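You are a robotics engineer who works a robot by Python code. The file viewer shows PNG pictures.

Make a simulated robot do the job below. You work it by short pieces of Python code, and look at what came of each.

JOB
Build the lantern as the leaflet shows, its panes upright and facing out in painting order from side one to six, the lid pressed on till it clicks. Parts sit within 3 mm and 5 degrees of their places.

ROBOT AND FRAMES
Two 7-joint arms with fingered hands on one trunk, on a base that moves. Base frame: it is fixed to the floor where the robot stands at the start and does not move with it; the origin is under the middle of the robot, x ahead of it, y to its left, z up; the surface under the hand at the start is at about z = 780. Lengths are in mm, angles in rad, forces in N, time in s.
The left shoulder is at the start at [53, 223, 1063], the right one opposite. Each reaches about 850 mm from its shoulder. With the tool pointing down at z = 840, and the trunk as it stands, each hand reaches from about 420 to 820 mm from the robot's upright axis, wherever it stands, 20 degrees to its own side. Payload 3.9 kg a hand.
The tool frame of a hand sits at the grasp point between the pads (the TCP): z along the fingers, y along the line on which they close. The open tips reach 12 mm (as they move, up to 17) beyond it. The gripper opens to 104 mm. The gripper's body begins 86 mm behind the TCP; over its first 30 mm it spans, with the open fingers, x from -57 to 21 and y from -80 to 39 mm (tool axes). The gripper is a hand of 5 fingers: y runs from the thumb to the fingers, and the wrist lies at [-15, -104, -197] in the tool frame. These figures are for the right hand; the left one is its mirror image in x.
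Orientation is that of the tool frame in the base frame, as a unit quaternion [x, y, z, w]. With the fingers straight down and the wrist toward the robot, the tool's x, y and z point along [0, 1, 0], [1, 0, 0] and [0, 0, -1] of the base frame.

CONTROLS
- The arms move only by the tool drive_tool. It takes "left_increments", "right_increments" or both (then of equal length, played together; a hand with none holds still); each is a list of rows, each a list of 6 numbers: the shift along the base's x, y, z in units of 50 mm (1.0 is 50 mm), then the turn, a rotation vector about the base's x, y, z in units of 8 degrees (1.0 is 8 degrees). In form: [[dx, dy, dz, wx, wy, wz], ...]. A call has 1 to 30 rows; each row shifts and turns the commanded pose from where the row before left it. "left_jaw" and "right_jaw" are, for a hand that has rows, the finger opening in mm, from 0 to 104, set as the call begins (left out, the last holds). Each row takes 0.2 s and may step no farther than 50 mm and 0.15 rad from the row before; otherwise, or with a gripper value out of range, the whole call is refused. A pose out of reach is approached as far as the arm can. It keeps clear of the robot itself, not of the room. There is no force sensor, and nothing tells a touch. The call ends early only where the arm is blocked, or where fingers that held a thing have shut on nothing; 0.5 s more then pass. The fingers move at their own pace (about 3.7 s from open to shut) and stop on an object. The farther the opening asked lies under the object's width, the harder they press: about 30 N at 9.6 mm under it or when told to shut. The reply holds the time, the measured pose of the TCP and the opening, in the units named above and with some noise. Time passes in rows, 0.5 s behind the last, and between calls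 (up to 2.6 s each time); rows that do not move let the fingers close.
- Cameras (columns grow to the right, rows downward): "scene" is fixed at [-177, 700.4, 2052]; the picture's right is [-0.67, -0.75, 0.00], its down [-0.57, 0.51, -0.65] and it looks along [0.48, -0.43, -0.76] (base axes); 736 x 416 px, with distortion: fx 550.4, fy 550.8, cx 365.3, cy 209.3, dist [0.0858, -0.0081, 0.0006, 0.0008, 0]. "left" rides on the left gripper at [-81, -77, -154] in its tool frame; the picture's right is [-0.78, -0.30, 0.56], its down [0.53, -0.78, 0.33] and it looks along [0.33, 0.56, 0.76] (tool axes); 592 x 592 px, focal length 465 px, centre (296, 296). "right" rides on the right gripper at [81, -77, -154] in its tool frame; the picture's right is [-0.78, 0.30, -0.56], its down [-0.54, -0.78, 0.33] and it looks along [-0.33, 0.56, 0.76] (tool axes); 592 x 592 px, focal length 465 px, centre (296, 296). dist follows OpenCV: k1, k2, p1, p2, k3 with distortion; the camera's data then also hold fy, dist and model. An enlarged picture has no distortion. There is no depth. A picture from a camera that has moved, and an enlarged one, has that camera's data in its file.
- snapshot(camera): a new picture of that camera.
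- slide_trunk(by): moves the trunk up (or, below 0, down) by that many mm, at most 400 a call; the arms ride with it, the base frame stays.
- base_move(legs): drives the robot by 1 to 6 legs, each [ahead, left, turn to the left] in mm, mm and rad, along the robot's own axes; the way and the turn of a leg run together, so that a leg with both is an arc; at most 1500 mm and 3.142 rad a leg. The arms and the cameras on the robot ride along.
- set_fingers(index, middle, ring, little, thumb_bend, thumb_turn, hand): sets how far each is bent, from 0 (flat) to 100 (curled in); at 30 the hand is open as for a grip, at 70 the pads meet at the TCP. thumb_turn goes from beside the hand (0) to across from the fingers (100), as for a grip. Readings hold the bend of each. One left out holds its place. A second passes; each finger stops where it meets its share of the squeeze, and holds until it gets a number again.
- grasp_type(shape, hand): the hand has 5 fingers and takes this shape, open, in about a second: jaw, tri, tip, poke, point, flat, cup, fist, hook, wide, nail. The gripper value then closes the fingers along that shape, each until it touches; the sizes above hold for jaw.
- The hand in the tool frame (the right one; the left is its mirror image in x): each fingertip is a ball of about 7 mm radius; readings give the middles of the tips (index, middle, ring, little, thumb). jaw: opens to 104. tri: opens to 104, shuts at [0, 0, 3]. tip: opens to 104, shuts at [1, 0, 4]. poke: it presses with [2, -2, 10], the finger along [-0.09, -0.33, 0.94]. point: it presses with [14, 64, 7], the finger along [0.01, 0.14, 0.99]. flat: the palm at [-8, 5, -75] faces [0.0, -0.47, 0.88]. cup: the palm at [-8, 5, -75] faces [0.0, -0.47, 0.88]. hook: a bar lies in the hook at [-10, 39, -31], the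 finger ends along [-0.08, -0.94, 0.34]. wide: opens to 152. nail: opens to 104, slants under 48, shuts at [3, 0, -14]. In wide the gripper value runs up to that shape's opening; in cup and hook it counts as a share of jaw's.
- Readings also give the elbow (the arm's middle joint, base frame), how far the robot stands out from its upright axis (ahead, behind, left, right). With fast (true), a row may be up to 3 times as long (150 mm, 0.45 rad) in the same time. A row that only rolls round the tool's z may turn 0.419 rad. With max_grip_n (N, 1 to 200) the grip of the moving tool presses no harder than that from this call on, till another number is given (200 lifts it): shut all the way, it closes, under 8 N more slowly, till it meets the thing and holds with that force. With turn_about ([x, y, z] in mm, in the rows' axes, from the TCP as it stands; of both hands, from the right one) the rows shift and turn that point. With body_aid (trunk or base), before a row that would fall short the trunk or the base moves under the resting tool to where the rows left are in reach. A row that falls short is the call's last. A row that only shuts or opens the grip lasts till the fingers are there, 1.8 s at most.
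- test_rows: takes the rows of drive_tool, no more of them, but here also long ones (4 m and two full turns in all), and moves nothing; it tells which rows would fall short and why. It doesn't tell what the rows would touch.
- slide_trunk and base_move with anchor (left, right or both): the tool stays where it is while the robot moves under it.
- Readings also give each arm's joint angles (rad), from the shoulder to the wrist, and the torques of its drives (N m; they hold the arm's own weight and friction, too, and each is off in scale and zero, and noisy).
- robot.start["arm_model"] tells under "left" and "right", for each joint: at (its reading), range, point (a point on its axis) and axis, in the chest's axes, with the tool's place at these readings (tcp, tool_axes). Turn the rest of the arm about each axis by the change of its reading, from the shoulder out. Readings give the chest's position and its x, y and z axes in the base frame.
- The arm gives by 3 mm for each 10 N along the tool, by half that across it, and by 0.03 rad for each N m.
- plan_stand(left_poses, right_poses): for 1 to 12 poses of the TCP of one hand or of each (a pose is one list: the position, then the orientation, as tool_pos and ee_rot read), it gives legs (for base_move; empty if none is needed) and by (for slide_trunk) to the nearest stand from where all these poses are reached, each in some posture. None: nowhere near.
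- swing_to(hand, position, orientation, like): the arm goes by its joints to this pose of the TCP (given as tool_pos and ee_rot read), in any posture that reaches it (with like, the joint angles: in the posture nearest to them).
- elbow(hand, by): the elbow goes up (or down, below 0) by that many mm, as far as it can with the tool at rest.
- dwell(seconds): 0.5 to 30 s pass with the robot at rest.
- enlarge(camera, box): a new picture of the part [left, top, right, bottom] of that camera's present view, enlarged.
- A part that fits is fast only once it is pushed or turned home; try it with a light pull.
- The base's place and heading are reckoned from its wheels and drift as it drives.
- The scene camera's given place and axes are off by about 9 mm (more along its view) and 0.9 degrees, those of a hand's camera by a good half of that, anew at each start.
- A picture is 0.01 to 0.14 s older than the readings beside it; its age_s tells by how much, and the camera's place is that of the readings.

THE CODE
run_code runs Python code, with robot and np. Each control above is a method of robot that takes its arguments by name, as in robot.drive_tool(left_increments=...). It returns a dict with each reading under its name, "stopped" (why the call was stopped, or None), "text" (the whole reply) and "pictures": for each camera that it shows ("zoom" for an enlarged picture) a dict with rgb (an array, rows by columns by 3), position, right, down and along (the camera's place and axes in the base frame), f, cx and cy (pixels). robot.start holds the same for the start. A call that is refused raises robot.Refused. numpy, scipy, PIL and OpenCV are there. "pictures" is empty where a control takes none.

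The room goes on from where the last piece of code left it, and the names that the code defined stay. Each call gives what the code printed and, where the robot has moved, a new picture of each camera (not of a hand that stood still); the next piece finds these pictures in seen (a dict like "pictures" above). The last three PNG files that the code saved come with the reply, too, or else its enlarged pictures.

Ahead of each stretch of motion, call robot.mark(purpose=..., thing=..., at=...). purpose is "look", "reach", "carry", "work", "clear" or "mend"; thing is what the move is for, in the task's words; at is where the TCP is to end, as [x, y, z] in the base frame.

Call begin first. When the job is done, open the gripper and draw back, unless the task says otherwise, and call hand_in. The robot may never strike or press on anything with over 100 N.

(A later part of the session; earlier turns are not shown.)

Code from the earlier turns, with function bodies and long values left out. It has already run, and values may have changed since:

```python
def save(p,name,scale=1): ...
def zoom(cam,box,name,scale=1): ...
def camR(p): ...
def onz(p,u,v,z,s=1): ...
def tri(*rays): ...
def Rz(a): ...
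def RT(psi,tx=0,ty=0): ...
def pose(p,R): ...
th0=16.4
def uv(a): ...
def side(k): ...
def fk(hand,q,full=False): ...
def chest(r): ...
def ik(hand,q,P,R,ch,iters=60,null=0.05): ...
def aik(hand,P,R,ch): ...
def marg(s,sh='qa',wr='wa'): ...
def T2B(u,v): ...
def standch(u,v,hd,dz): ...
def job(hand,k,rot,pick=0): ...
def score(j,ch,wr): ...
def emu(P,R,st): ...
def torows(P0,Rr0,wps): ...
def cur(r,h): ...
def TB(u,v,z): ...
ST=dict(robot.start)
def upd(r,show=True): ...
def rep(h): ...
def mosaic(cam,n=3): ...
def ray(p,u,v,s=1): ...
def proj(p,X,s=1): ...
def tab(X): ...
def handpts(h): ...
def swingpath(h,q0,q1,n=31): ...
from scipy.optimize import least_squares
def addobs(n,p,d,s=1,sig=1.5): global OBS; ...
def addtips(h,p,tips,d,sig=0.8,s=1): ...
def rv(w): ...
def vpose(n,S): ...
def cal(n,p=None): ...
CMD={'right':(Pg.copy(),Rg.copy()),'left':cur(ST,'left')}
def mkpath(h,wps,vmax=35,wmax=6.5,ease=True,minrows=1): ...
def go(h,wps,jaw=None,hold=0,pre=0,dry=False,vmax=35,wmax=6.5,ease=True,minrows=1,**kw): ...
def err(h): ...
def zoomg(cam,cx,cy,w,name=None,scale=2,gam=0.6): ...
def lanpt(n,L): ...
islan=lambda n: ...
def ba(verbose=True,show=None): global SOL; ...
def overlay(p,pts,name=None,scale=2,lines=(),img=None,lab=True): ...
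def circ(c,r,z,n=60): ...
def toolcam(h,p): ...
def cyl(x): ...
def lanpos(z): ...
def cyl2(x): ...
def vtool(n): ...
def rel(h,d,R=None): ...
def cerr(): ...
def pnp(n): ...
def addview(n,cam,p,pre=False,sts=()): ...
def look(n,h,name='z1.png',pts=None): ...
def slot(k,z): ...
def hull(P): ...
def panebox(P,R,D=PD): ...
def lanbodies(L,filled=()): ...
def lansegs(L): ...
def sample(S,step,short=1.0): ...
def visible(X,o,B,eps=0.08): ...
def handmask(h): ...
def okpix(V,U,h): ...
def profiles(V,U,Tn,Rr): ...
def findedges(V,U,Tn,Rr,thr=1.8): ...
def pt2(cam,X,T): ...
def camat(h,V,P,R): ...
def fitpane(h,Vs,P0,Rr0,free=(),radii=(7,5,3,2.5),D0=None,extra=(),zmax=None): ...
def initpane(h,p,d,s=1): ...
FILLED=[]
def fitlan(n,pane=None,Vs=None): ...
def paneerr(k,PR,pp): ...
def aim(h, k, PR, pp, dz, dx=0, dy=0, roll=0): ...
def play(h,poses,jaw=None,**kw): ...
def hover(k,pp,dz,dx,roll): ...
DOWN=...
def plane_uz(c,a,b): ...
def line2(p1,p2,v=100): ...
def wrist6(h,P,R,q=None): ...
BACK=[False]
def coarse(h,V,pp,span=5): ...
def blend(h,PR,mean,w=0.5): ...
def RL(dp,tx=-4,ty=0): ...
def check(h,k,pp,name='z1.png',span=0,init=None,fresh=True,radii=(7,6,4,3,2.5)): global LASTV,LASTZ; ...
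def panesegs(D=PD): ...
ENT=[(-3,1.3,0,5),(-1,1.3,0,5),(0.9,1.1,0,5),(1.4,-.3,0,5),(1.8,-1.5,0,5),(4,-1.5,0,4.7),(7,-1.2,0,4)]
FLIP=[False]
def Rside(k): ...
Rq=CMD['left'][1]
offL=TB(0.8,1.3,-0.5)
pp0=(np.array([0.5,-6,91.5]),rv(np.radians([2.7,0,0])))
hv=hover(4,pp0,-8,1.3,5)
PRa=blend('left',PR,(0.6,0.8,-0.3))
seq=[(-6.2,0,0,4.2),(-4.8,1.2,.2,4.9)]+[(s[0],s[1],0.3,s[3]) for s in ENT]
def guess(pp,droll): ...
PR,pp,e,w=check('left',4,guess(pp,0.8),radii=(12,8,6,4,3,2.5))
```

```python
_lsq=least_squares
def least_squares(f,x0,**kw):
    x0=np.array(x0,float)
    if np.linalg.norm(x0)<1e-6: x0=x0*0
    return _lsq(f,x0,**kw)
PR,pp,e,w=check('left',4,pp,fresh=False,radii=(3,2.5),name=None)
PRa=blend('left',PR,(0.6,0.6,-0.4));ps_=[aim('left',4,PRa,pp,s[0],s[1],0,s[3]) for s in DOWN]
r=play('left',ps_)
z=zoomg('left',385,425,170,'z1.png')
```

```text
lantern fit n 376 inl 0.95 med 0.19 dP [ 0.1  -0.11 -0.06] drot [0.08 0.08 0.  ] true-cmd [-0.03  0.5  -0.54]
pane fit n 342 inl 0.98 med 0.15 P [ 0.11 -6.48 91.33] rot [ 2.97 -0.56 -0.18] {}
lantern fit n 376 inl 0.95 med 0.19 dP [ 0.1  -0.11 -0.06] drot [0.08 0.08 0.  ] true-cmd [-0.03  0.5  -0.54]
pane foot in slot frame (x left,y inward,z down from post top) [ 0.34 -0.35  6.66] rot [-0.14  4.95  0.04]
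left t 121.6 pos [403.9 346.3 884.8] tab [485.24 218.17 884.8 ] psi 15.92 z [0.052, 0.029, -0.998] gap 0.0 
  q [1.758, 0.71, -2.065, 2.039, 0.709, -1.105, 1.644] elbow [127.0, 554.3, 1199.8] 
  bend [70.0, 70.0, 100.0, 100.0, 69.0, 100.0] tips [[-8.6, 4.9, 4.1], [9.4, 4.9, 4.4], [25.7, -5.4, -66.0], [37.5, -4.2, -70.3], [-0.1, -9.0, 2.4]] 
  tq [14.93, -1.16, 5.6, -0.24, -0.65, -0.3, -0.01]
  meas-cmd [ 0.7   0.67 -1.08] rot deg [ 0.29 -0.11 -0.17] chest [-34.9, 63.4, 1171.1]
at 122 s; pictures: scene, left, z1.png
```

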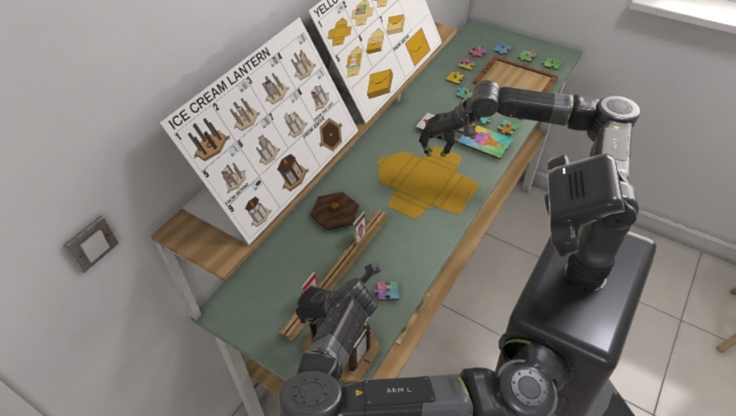

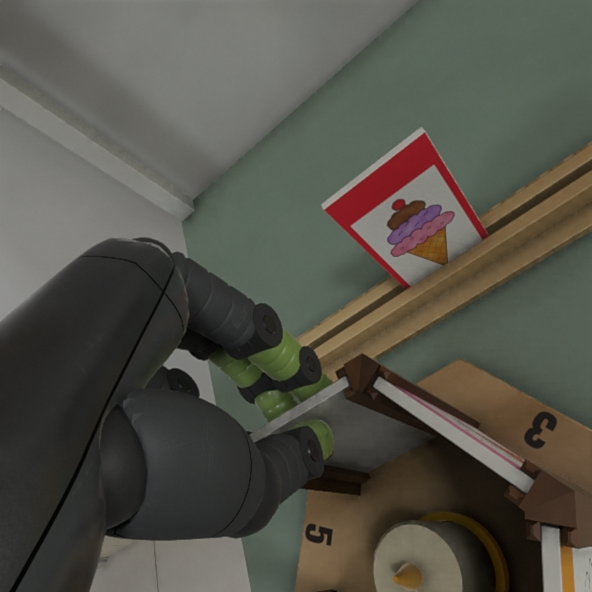

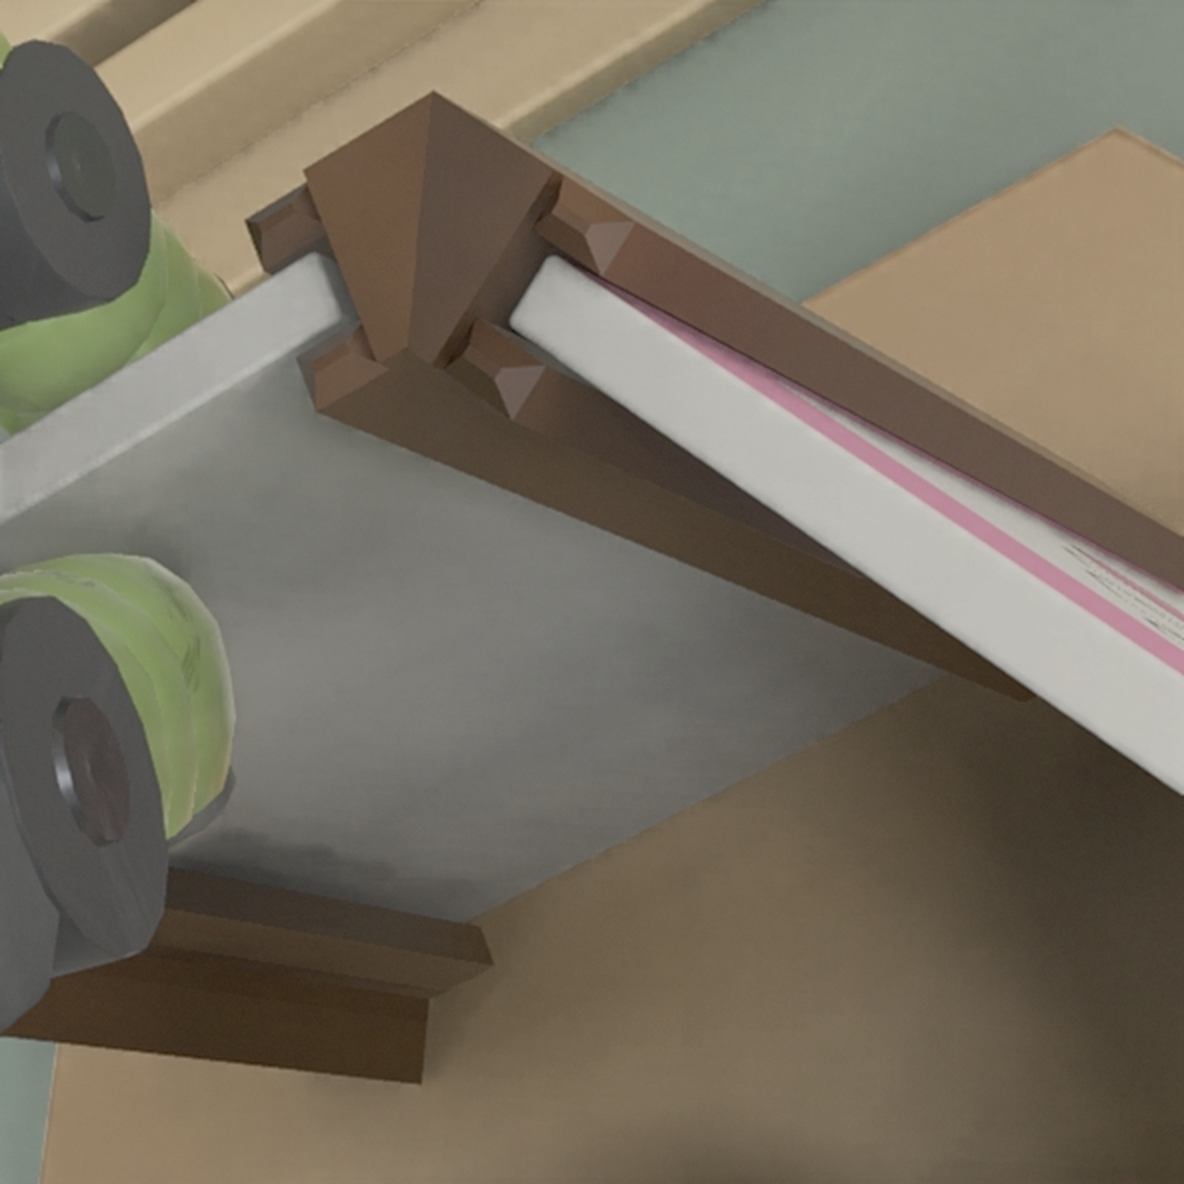

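```python
FILLED.append(4);FLIP[0]=False;BACK[0]=False
robot.mark(purpose='clear',thing='purple pane (side four)',at=slot(4,925).tolist())
r=go('left',[],jaw=22,hold=1)
robot.mark(purpose='reach',thing='brown pane (side five)',at=TB(564.5,-87.8,879).tolist())
r=go('left',[(CMD['left'][0]+[0,0,36],CMD['left'][1],18),(TB(520,70,945),RT(th0)),(TB(561,-85,918),RT(th0)),(TB(564.3,-87.8,878.5),RT(th0),13)],vmax=38)
z=zoomg('left',345,420,170,'z1.png')
```

```text
left t 123.3 pos [403.9 346.5 885.1] tab [485.3  218.36 885.1 ] psi 15.92 z [0.053, 0.027, -0.998] gap 22.2 
  q [1.759, 0.71, -2.065, 2.04, 0.709, -1.105, 1.644] elbow [127.0, 554.3, 1199.8] 
  bend [62.0, 62.0, 96.0, 97.0, 62.0, 100.0] tips [[-9.8, 17.5, 4.1], [9.4, 17.5, 4.0], [24.7, -7.3, -56.6], [36.7, -8.0, -62.3], [-0.4, -19.0, 3.0]] 
  tq [15.29, -1.47, 5.81, -0.2, -0.59, -0.02, -0.01]
  meas-cmd [ 0.76  0.86 -0.78] rot deg [ 0.19 -0.18 -0.18] chest [-35.0, 63.5, 1171.1]
left t 127.6 pos [565.7  78.  878.7] tab [564.71 -84.89 878.7 ] psi 16.26 z [0.003, -0.002, -1.0] gap 22.2 
  q [1.435, -0.225, -1.632, 0.969, 0.806, -1.253, 1.34] elbow [257.8, 288.6, 1115.0] 
  bend [62.0, 62.0, 95.0, 96.0, 62.0, 100.0] tips [[-9.8, 17.5, 4.1], [9.4, 17.5, 4.0], [25.4, -6.7, -56.8], [37.4, -7.8, -62.5], [-0.4, -19.0, 3.0]] 
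  tq [18.91, -2.72, 4.97, -0.07, -0.5, 0.24, -0.09]
  meas-cmd [0.41 2.91 0.2 ] rot deg [-0.18 -0.14 -0.14] chest [-34.6, 61.7, 1171.0]
at 128 s; pictures: scene, left, z1.png
```

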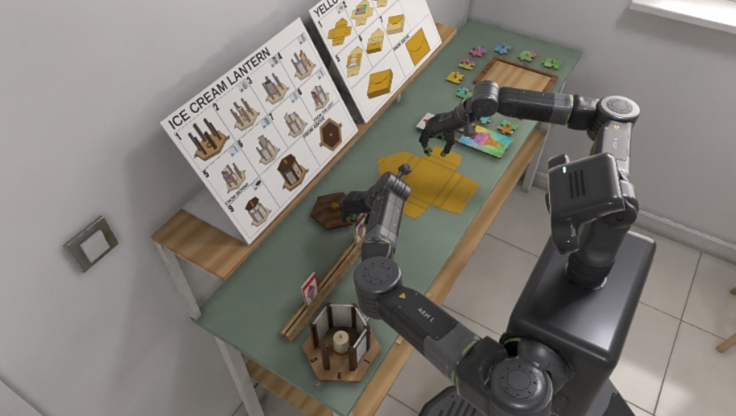

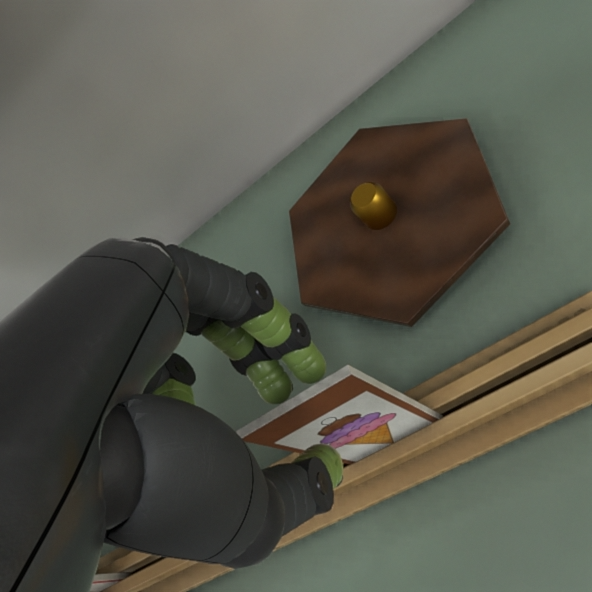

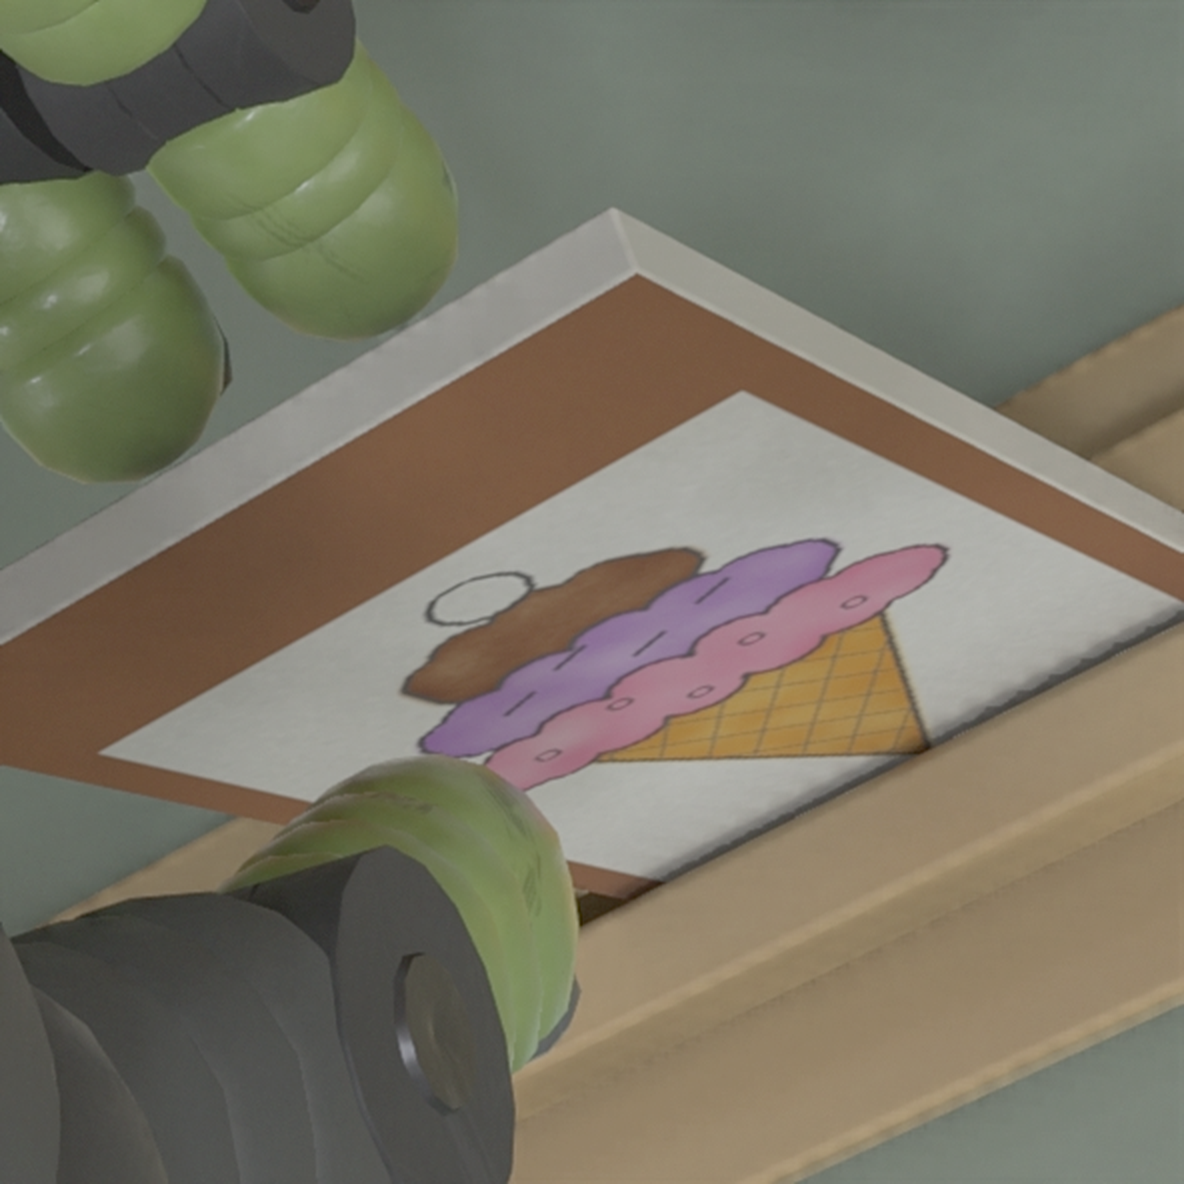

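```python
VR=look('R','left',None);r1z=zoomg('left',400,222,240,'z2.png')
r=go('left',[],jaw=0,hold=2,max_grip_n=8)
assert ST['left_finger_gap']<5
robot.mark(purpose='carry',thing='brown pane (side five)',at=slot(5,886).tolist())
pp0=(np.array([-1.5,-4,92.8]),rv(np.radians([2.5,-0.7,-0.5])))
hv=hover(5,pp0,-7.5,1.3,5);hv=(hv[0]-TB(0,1.5,-0.2),hv[1])
r=go('left',[(TB(564.3,-87.5,908),RT(th0),14),(TB(520,-20,972),RT(th0-14)),(TB(470,120,1014),RT(th0-55)),(hv[0]+TB(0,-20,12),RT(th0-111,-2,3)),hv],vmax=34,wmax=7.2)
PR,pp,e,w=check('left',5,pp0,span=7)
```

```text
left t 129.7 pos [566.3  76.4 878.6] tab [564.83 -86.6  878.6 ] psi 16.26 z [0.003, -0.002, -1.0] gap 0.0 
  q [1.436, -0.225, -1.63, 0.965, 0.808, -1.253, 1.339] elbow [259.2, 287.2, 1114.5] 
  bend [70.0, 70.0, 100.0, 100.0, 70.0, 100.0] tips [[-8.6, 7.4, 3.5], [8.5, 7.1, 4.3], [25.2, -6.3, -61.8], [36.3, -8.2, -66.6], [-0.1, -6.5, 2.8]] 
  tq [18.3, -2.22, 4.48, 0.13, -0.53, 0.17, 0.02]
  meas-cmd [0.53 1.2  0.1 ] rot deg [-0.18 -0.14 -0.14] chest [-34.7, 61.6, 1171.0]
left t 134.8 pos [354.4 386.  996.2] tab [448.96 270.23 996.2 ] psi -104.75 z [0.084, -0.069, -0.994] gap 0.0 
  q [1.408, 0.834, -1.197, 1.501, 2.1, -1.606, -1.442] elbow [89.9, 576.2, 1129.6] 
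  bend [70.0, 70.0, 100.0, 100.0, 70.0, 100.0] tips [[-8.6, 7.4, 3.5], [8.5, 7.1, 4.3], [24.7, -4.7, -65.4], [37.7, -6.5, -69.7], [-0.1, -6.5, 2.8]] 
  tq [16.73, 1.07, 6.22, 0.49, 0.88, 0.15, 0.01]
  meas-cmd [-0.78  0.8   0.05] rot deg [-0.13  0.14 -0.2 ] chest [-35.0, 63.2, 1171.2]
lantern fit n 646 inl 0.92 med 0.2 dP [-0.39  1.94  0.33] drot [-0.04 -0.02 -0.07] true-cmd [-1.35  2.71  0.37]
pane fit n 609 inl 0.98 med 0.16 P [-2.71 -3.23 93.1 ] rot [ 2.33 -1.3  -1.82] {}
lantern fit n 644 inl 0.92 med 0.2 dP [-0.39  1.94  0.33] drot [-0.04 -0.02 -0.07] true-cmd [-1.35  2.71  0.37]
pane foot in slot frame (x left,y inward,z down from post top) [-1.82  0.87 -7.67] rot [-0.52  4.27 -1.08]
at 135 s; pictures: scene, left, z2.png, z1.png
```

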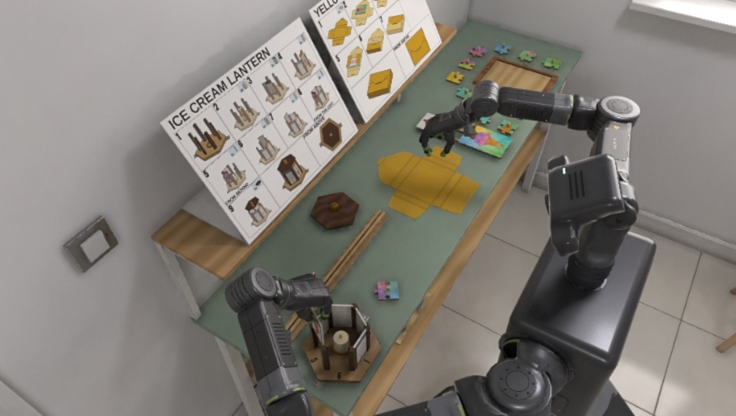

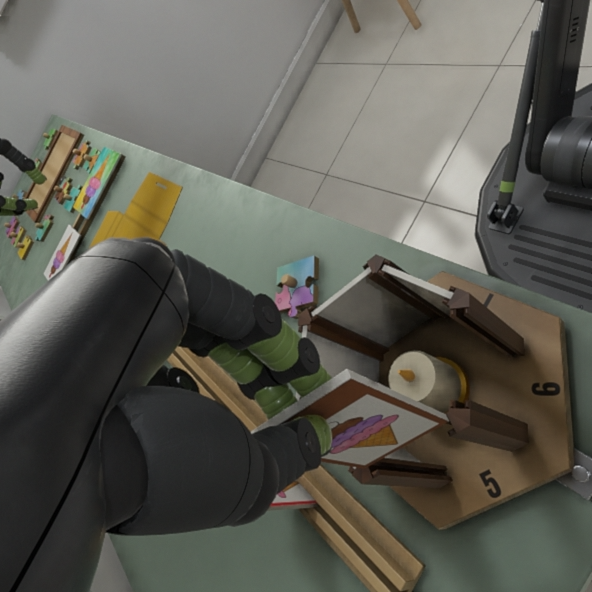

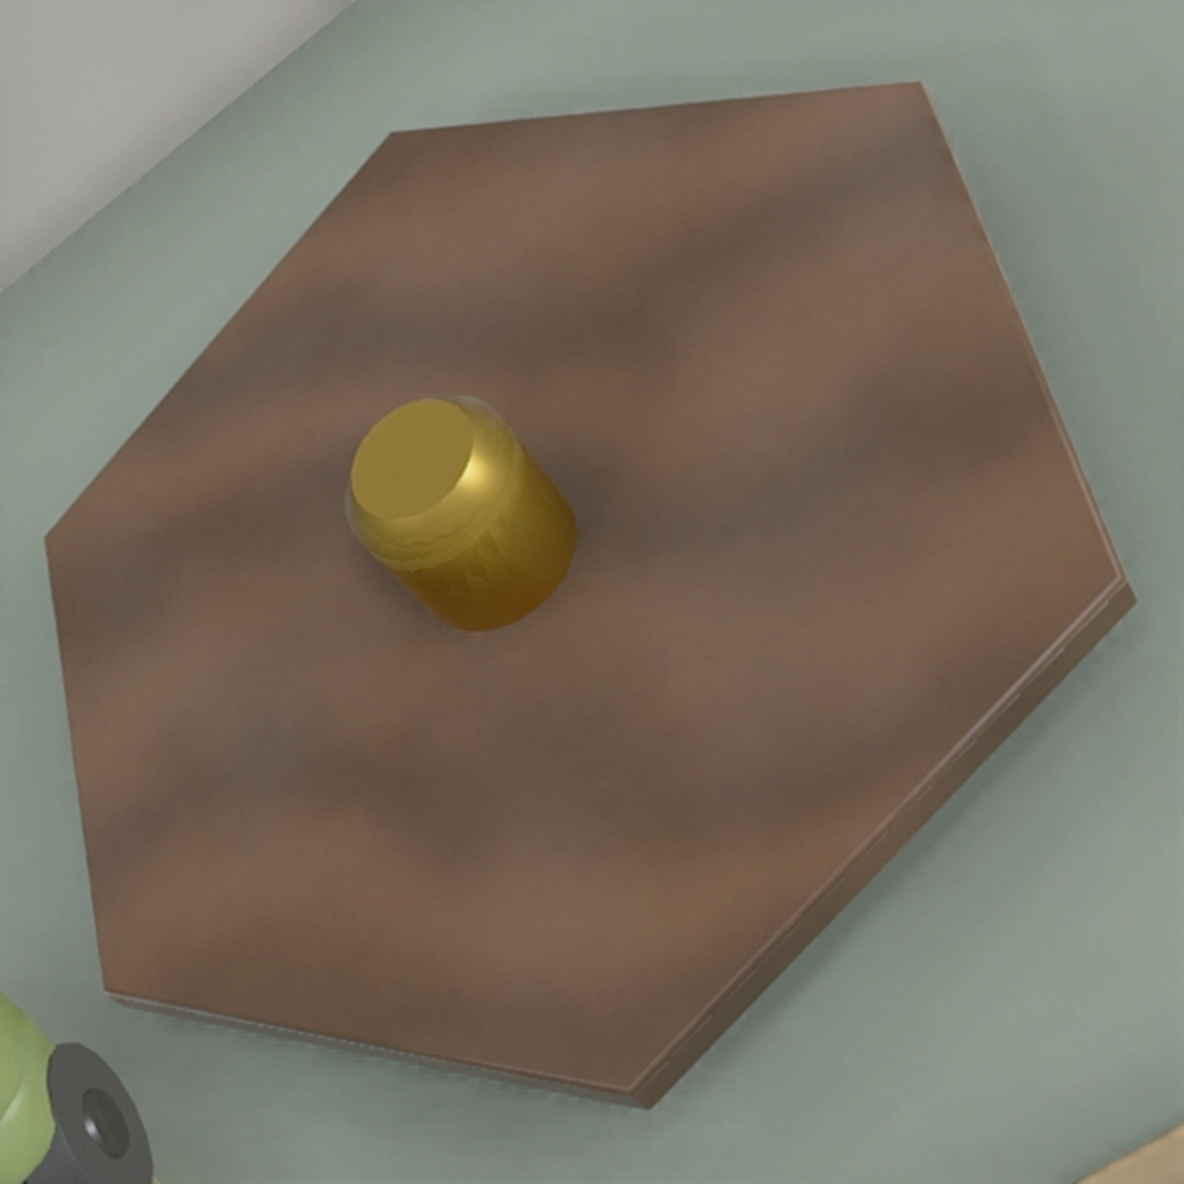

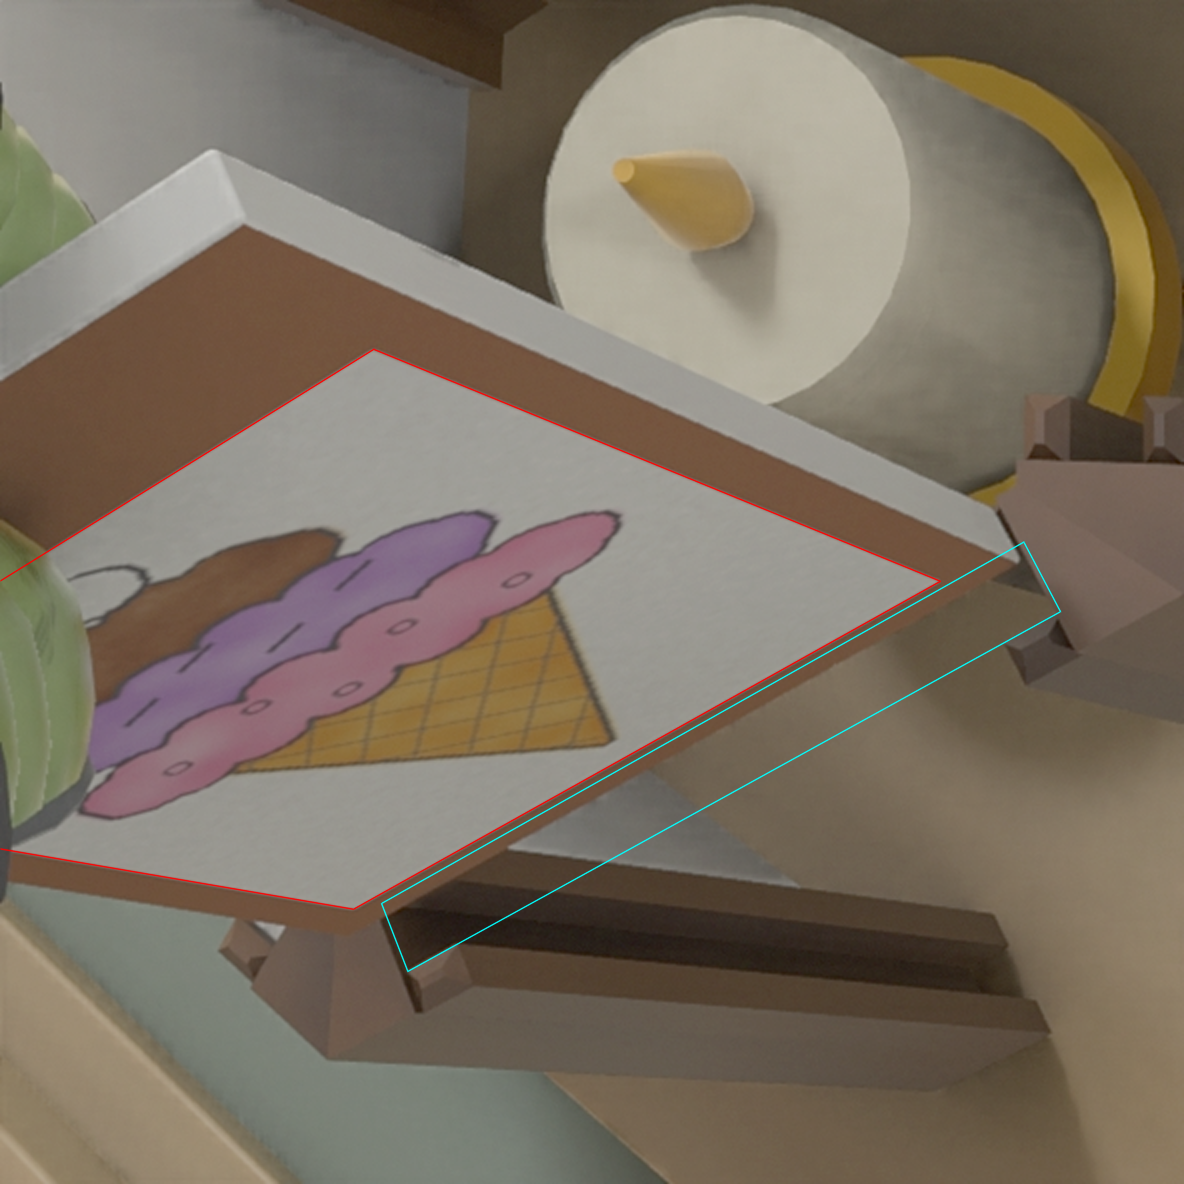

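```python
PRa=blend('left',PR,(0,1.5,-0.2))
seq=[(-6.6,0,0.5,4.6),(-5,1.2,.2,5)]+[(s[0],s[1],0.15,s[3]) for s in ENT]
r=play('left',[aim('left',5,PRa,pp,*s) for s in seq])
PR,pp,e,w=check('left',5,guess(pp,0.8),span=2)
```

```text
left t 136.9 pos [354.1 386.1 983.5] tab [448.71 270.41 983.5 ] psi -105.63 z [0.08, -0.061, -0.995] gap 0.0 
  q [1.388, 0.826, -1.203, 1.497, 2.077, -1.602, -1.464] elbow [92.6, 572.1, 1125.2] 
  bend [70.0, 70.0, 100.0, 100.0, 70.0, 100.0] tips [[-8.6, 7.4, 3.5], [8.5, 7.1, 4.3], [24.7, -4.7, -65.4], [37.7, -6.5, -69.7], [-0.1, -6.5, 2.8]] 
  tq [16.7, 0.82, 6.13, 0.37, 1.02, 0.06, 0.05]
  meas-cmd [-1.26  0.96  1.7 ] rot deg [-0.19  0.18 -0.03] chest [-34.9, 63.2, 1171.2]
lantern fit n 636 inl 0.92 med 0.2 dP [ 0.05  2.1  -0.34] drot [ 0.05 -0.06 -0.09] true-cmd [-1.05  2.24  1.74]
pane fit n 582 inl 0.97 med 0.15 P [-1.06 -3.52 93.06] rot [ 2.48 -0.23 -1.94] {}
lantern fit n 635 inl 0.92 med 0.2 dP [ 0.05  2.1  -0.34] drot [ 0.05 -0.06 -0.09] true-cmd [-1.05  2.24  1.74]
pane foot in slot frame (x left,y inward,z down from post top) [ 0.24 -0.21  5.15] rot [ 0.24  5.19 -0.23]
at 137 s; pictures: scene, left, z1.png
```

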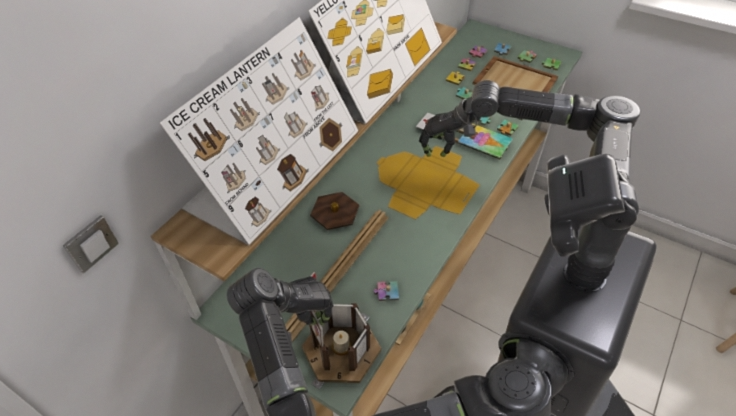

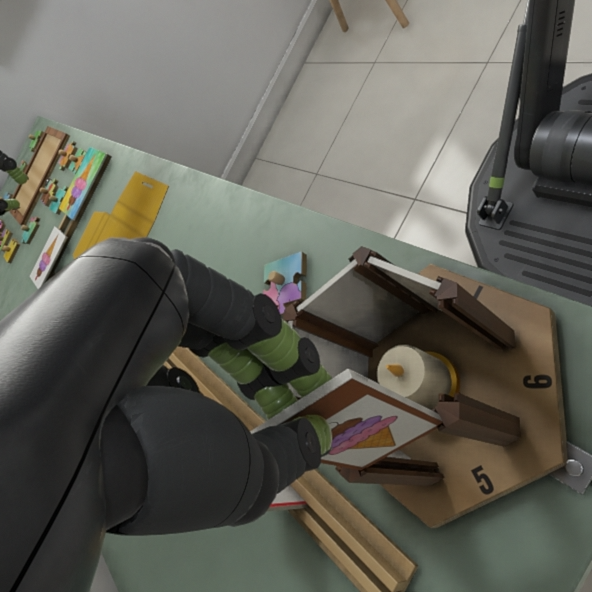

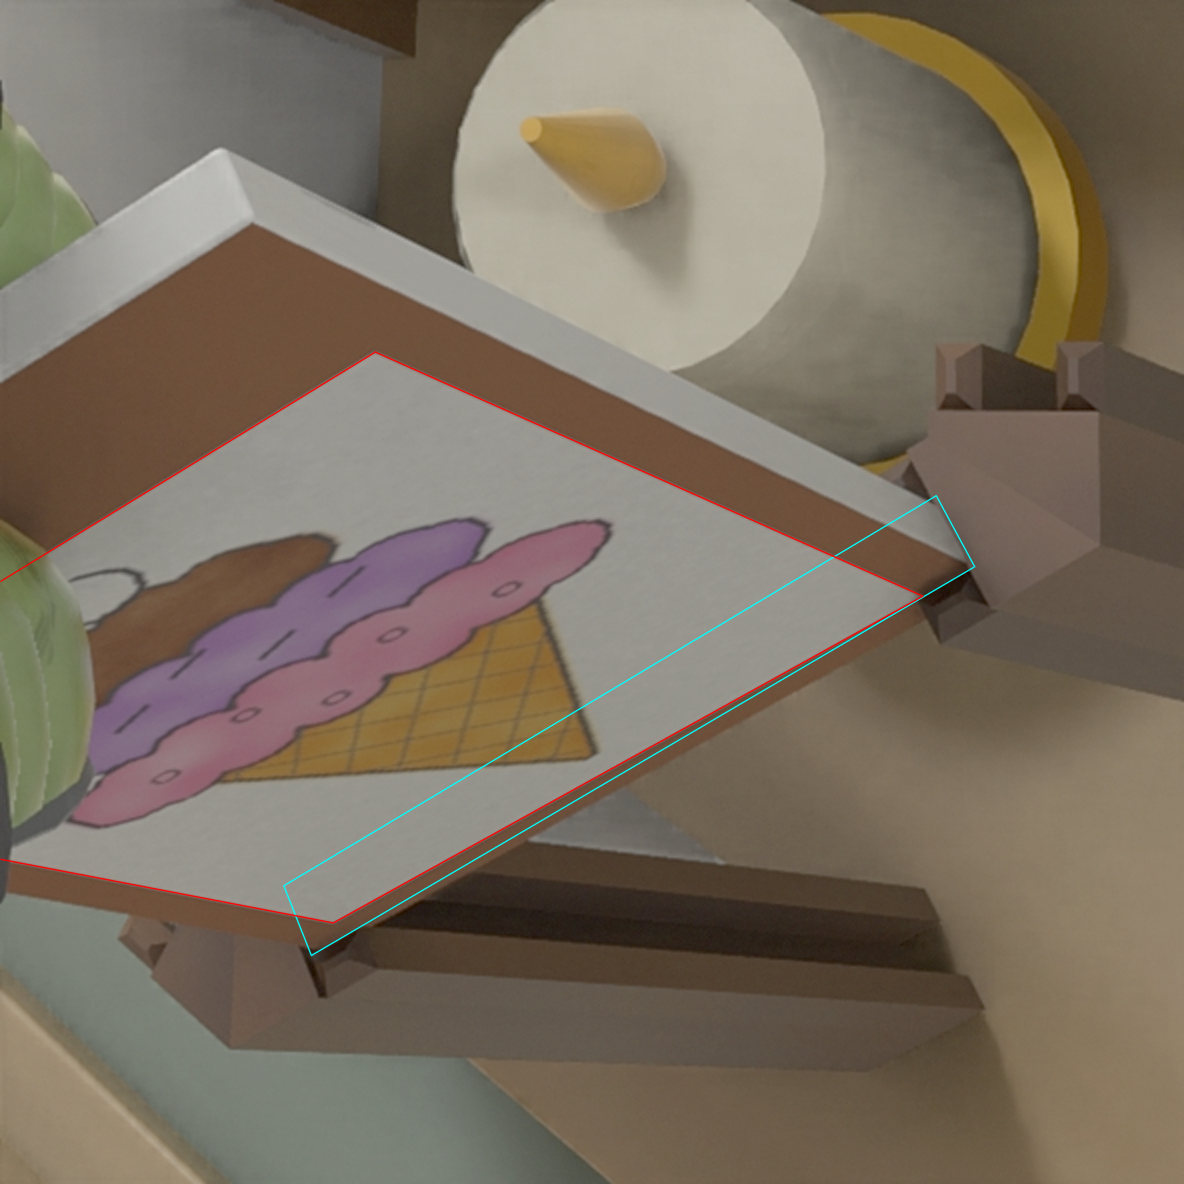

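```python
PRa=blend('left',PR,(-0.2,1.6,-0.2),0.8);ps_=[aim('left',5,PRa,pp,s[0],s[1],0,s[3]) for s in DOWN]
r=play('left',ps_)
z=zoomg('left',385,425,170,'z1.png')
```

```text
left t 139.2 pos [363.6 385.7 888.4] tab [457.71 267.35 888.4 ] psi -105.52 z [-0.009, -0.037, -0.999] gap 0.0 
  q [1.274, 0.737, -1.29, 1.349, 2.002, -1.555, -1.566] elbow [107.1, 554.7, 1090.3] 
  bend [70.0, 70.0, 100.0, 100.0, 70.0, 100.0] tips [[-8.3, 7.6, 3.9], [8.6, 7.0, 4.1], [24.5, -4.0, -64.6], [37.7, -6.5, -69.7], [-0.1, -6.5, 2.8]] 
  tq [16.35, 2.88, 5.54, 0.97, 0.47, -0.15, 0.0]
  meas-cmd [1.24 1.34 1.58] rot deg [0.2  0.1  0.12] chest [-35.1, 62.1, 1171.3]
at 139 s; pictures: scene, left, z1.png
```

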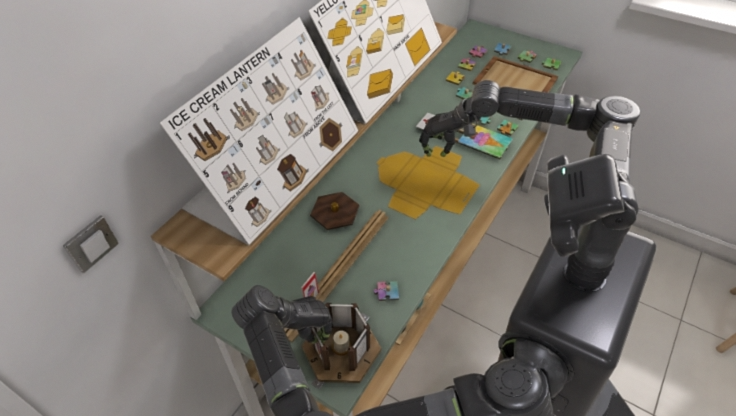

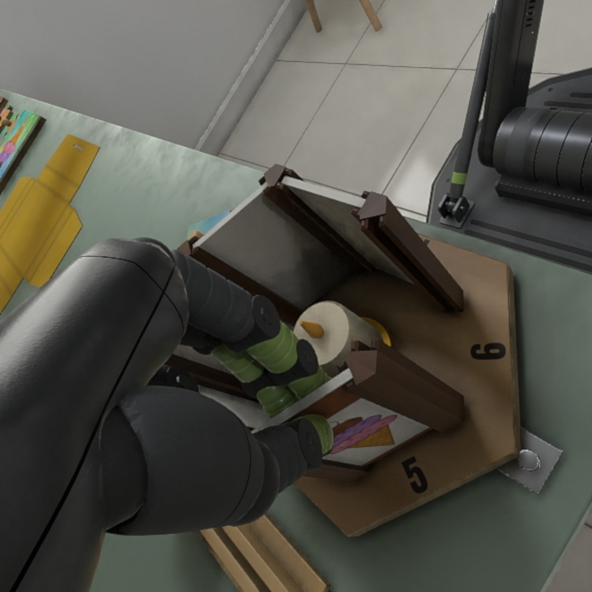

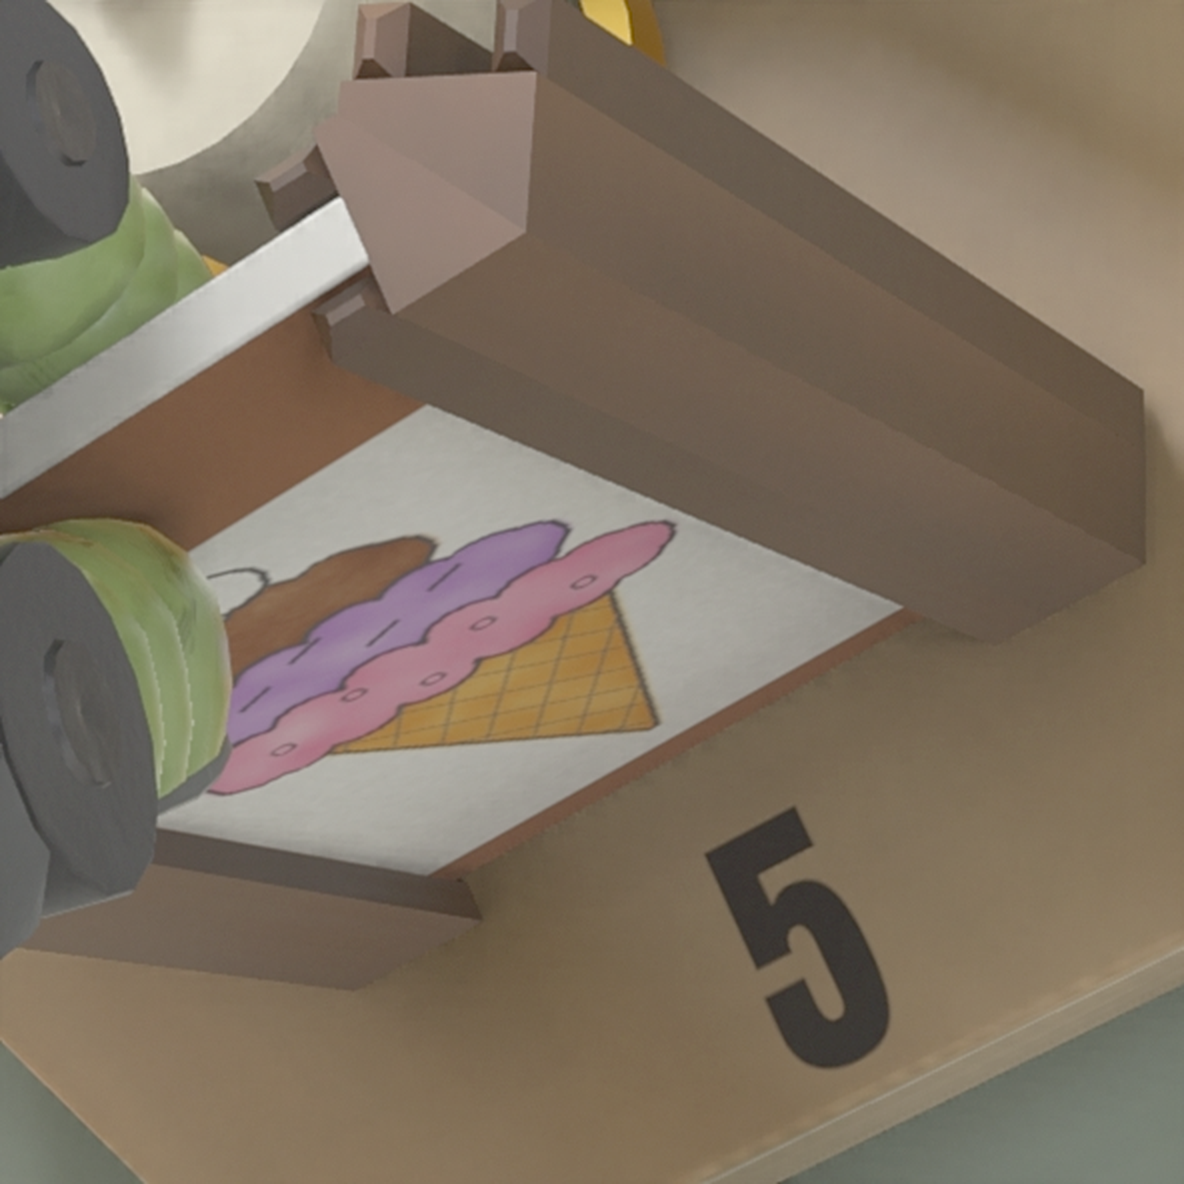

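```python
FILLED.append(5)
robot.mark(purpose='clear',thing='brown pane (side five)',at=slot(5,925).tolist())
r=go('left',[],jaw=22,hold=1)
robot.mark(purpose='reach',thing='red pane (side six)',at=TB(565,149.2,879).tolist())
r=go('left',[(CMD['left'][0]+[0,0,36],CMD['left'][1],18),(TB(490,215,938),RT(th0-58)),(TB(562,150,918),RT(th0)),(TB(565,149,878.5),RT(th0),13)],vmax=38,wmax=8)
z=zoomg('left',345,420,170,'z1.png')
```

```text
left t 141.5 pos [363.5 386.1 886.5] tab [457.72 267.76 886.5 ] psi -105.51 z [-0.011, -0.035, -0.999] gap 22.2 
  q [1.274, 0.737, -1.29, 1.346, 2.0, -1.555, -1.569] elbow [108.4, 556.3, 1088.9] 
  bend [61.0, 61.0, 95.0, 96.0, 60.0, 100.0] tips [[-7.2, 18.5, 4.7], [9.1, 18.6, 5.2], [25.8, -6.2, -56.3], [37.2, -8.5, -62.3], [-0.2, -19.3, 2.0]] 
  tq [16.39, 1.13, 6.07, 0.93, 0.89, 0.03, -0.05]
  meas-cmd [ 1.26  1.75 -0.32] rot deg [0.35 0.16 0.12] chest [-35.2, 62.6, 1171.3]
left t 146.4 pos [499.5 303.8 877. ] tab [564.95 150.41 877.  ] psi 16.42 z [-0.002, 0.004, -1.0] gap 22.2 
  q [1.346, 0.476, -1.492, 1.604, 0.731, -1.276, 1.222] elbow [176.8, 496.3, 1090.9] 
  bend [61.0, 61.0, 95.0, 96.0, 60.0, 100.0] tips [[-7.2, 18.5, 4.7], [9.1, 18.6, 5.2], [25.8, -6.2, -56.3], [37.2, -8.5, -62.3], [-0.2, -19.3, 2.0]] 
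  tq [17.41, -0.66, 6.7, 1.0, -0.62, 0.19, 0.03]
  meas-cmd [-0.05  1.41 -1.5 ] rot deg [0.25 0.05 0.02] chest [-34.9, 61.9, 1171.8]
at 146 s; pictures: scene, left, z1.png
```

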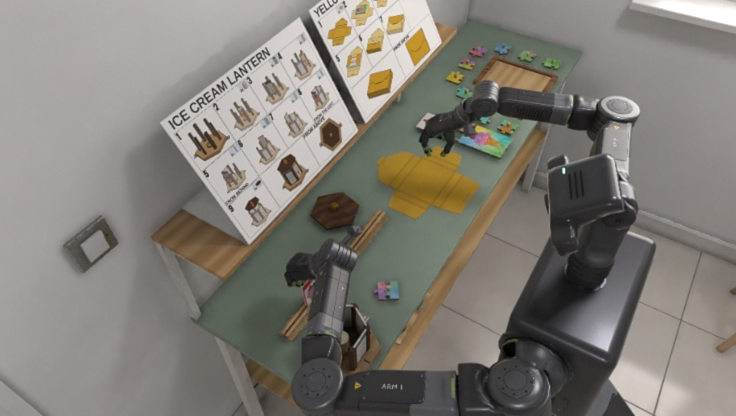

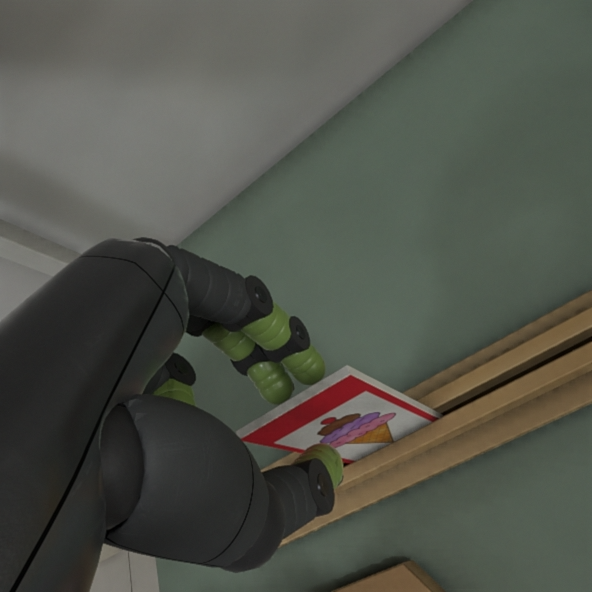

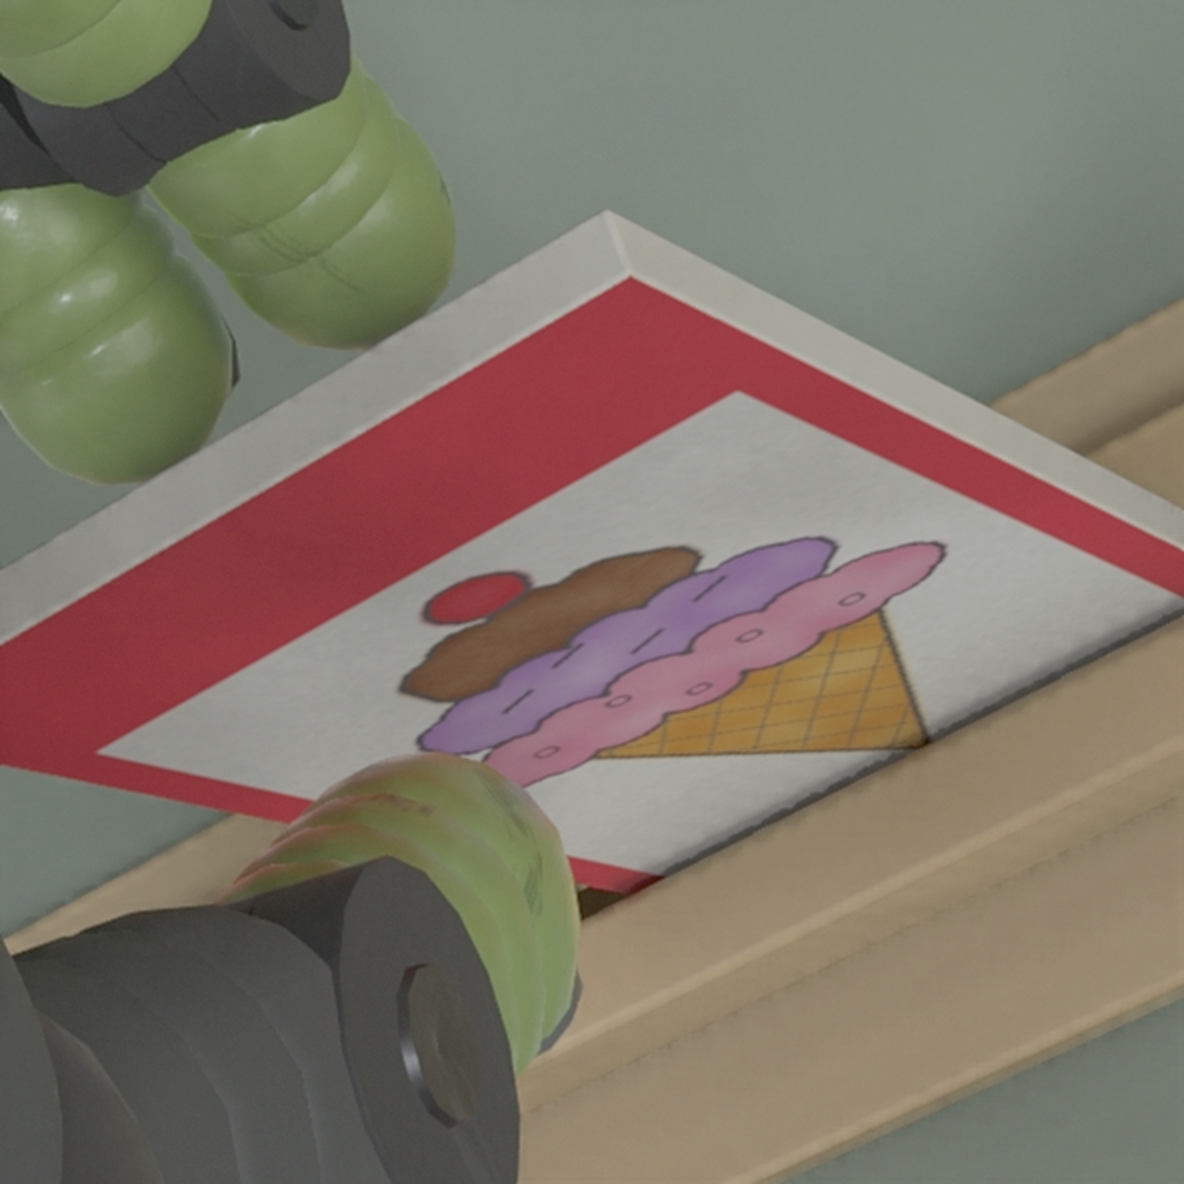

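```python
r=go('left',[],jaw=0,hold=2,max_grip_n=8)
assert ST['left_finger_gap']<5
robot.mark(purpose='carry',thing='red pane (side six)',at=slot(6,886).tolist())
pp0=(np.array([-2,-3.5,92.6]),rv(np.radians([2.4,-1,-1.5])))
hv=hover(6,pp0,-7.5,1.3,5);hv=(hv[0]-TB(0,1.3,-0.2),hv[1])
r=go('left',[(TB(564.8,149,908),RT(th0),14),(TB(533,146,964),RT(th0-6)),(TB(498,160,1012),RT(th0-18)),(hv[0]+TB(16,-16,13),RT(th0-54,-2,4)),hv],vmax=30,wmax=7.2)
PR,pp,e,w=check('left',6,pp0,span=7)
```

```text
left t 148.4 pos [499.8 302.6 876.8] tab [564.9  149.17 876.8 ] psi 16.42 z [-0.002, 0.004, -1.0] gap 0.0 
  q [1.346, 0.475, -1.492, 1.606, 0.73, -1.278, 1.223] elbow [176.8, 496.3, 1090.9] 
  bend [70.0, 70.0, 100.0, 100.0, 69.0, 100.0] tips [[-8.9, 5.8, 3.9], [9.4, 6.2, 4.1], [24.1, -6.9, -63.4], [36.3, -7.8, -68.6], [0.3, -9.5, 2.7]] 
  tq [17.83, -0.02, 6.36, 1.16, -0.49, 0.24, -0.04]
  meas-cmd [-0.1   0.17 -1.7 ] rot deg [0.25 0.05 0.02] chest [-34.9, 61.9, 1171.8]
left t 151.8 pos [302.6 368.3 996.8] tab [394.27 267.88 996.8 ] psi -45.73 z [0.104, 0.042, -0.994] gap 0.8 
  q [1.382, 1.223, -1.232, 2.197, 1.578, -1.019, -0.164] elbow [-30.0, 613.7, 1147.7] 
  bend [70.0, 70.0, 100.0, 100.0, 69.0, 100.0] tips [[-8.9, 5.8, 3.9], [9.4, 6.2, 4.1], [24.9, -4.9, -65.2], [37.5, -5.8, -69.7], [0.3, -9.5, 2.7]] 
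  tq [11.48, 1.18, 5.95, -0.51, 0.18, 0.7, 0.05]
  meas-cmd [0.7  4.21 0.86] rot deg [-0.2  -0.01 -0.19] chest [-36.2, 63.3, 1170.2]
lantern fit n 585 inl 0.92 med 0.2 dP [-0.95  0.87 -0.55] drot [ 0.03 -0.01 -0.04] true-cmd [-0.25  4.21  0.37]
pane fit n 587 inl 0.93 med 0.11 P [-1.5  -2.72 91.1 ] rot [ 0.88 -1.05  0.49] {}
lantern fit n 585 inl 0.92 med 0.2 dP [-0.95  0.87 -0.55] drot [ 0.03 -0.01 -0.04] true-cmd [-0.25  4.21  0.37]
pane foot in slot frame (x left,y inward,z down from post top) [ 2.81 -1.6  -9.64] rot [-1.6   4.95  2.31]
at 152 s; pictures: scene, left, z1.png
```

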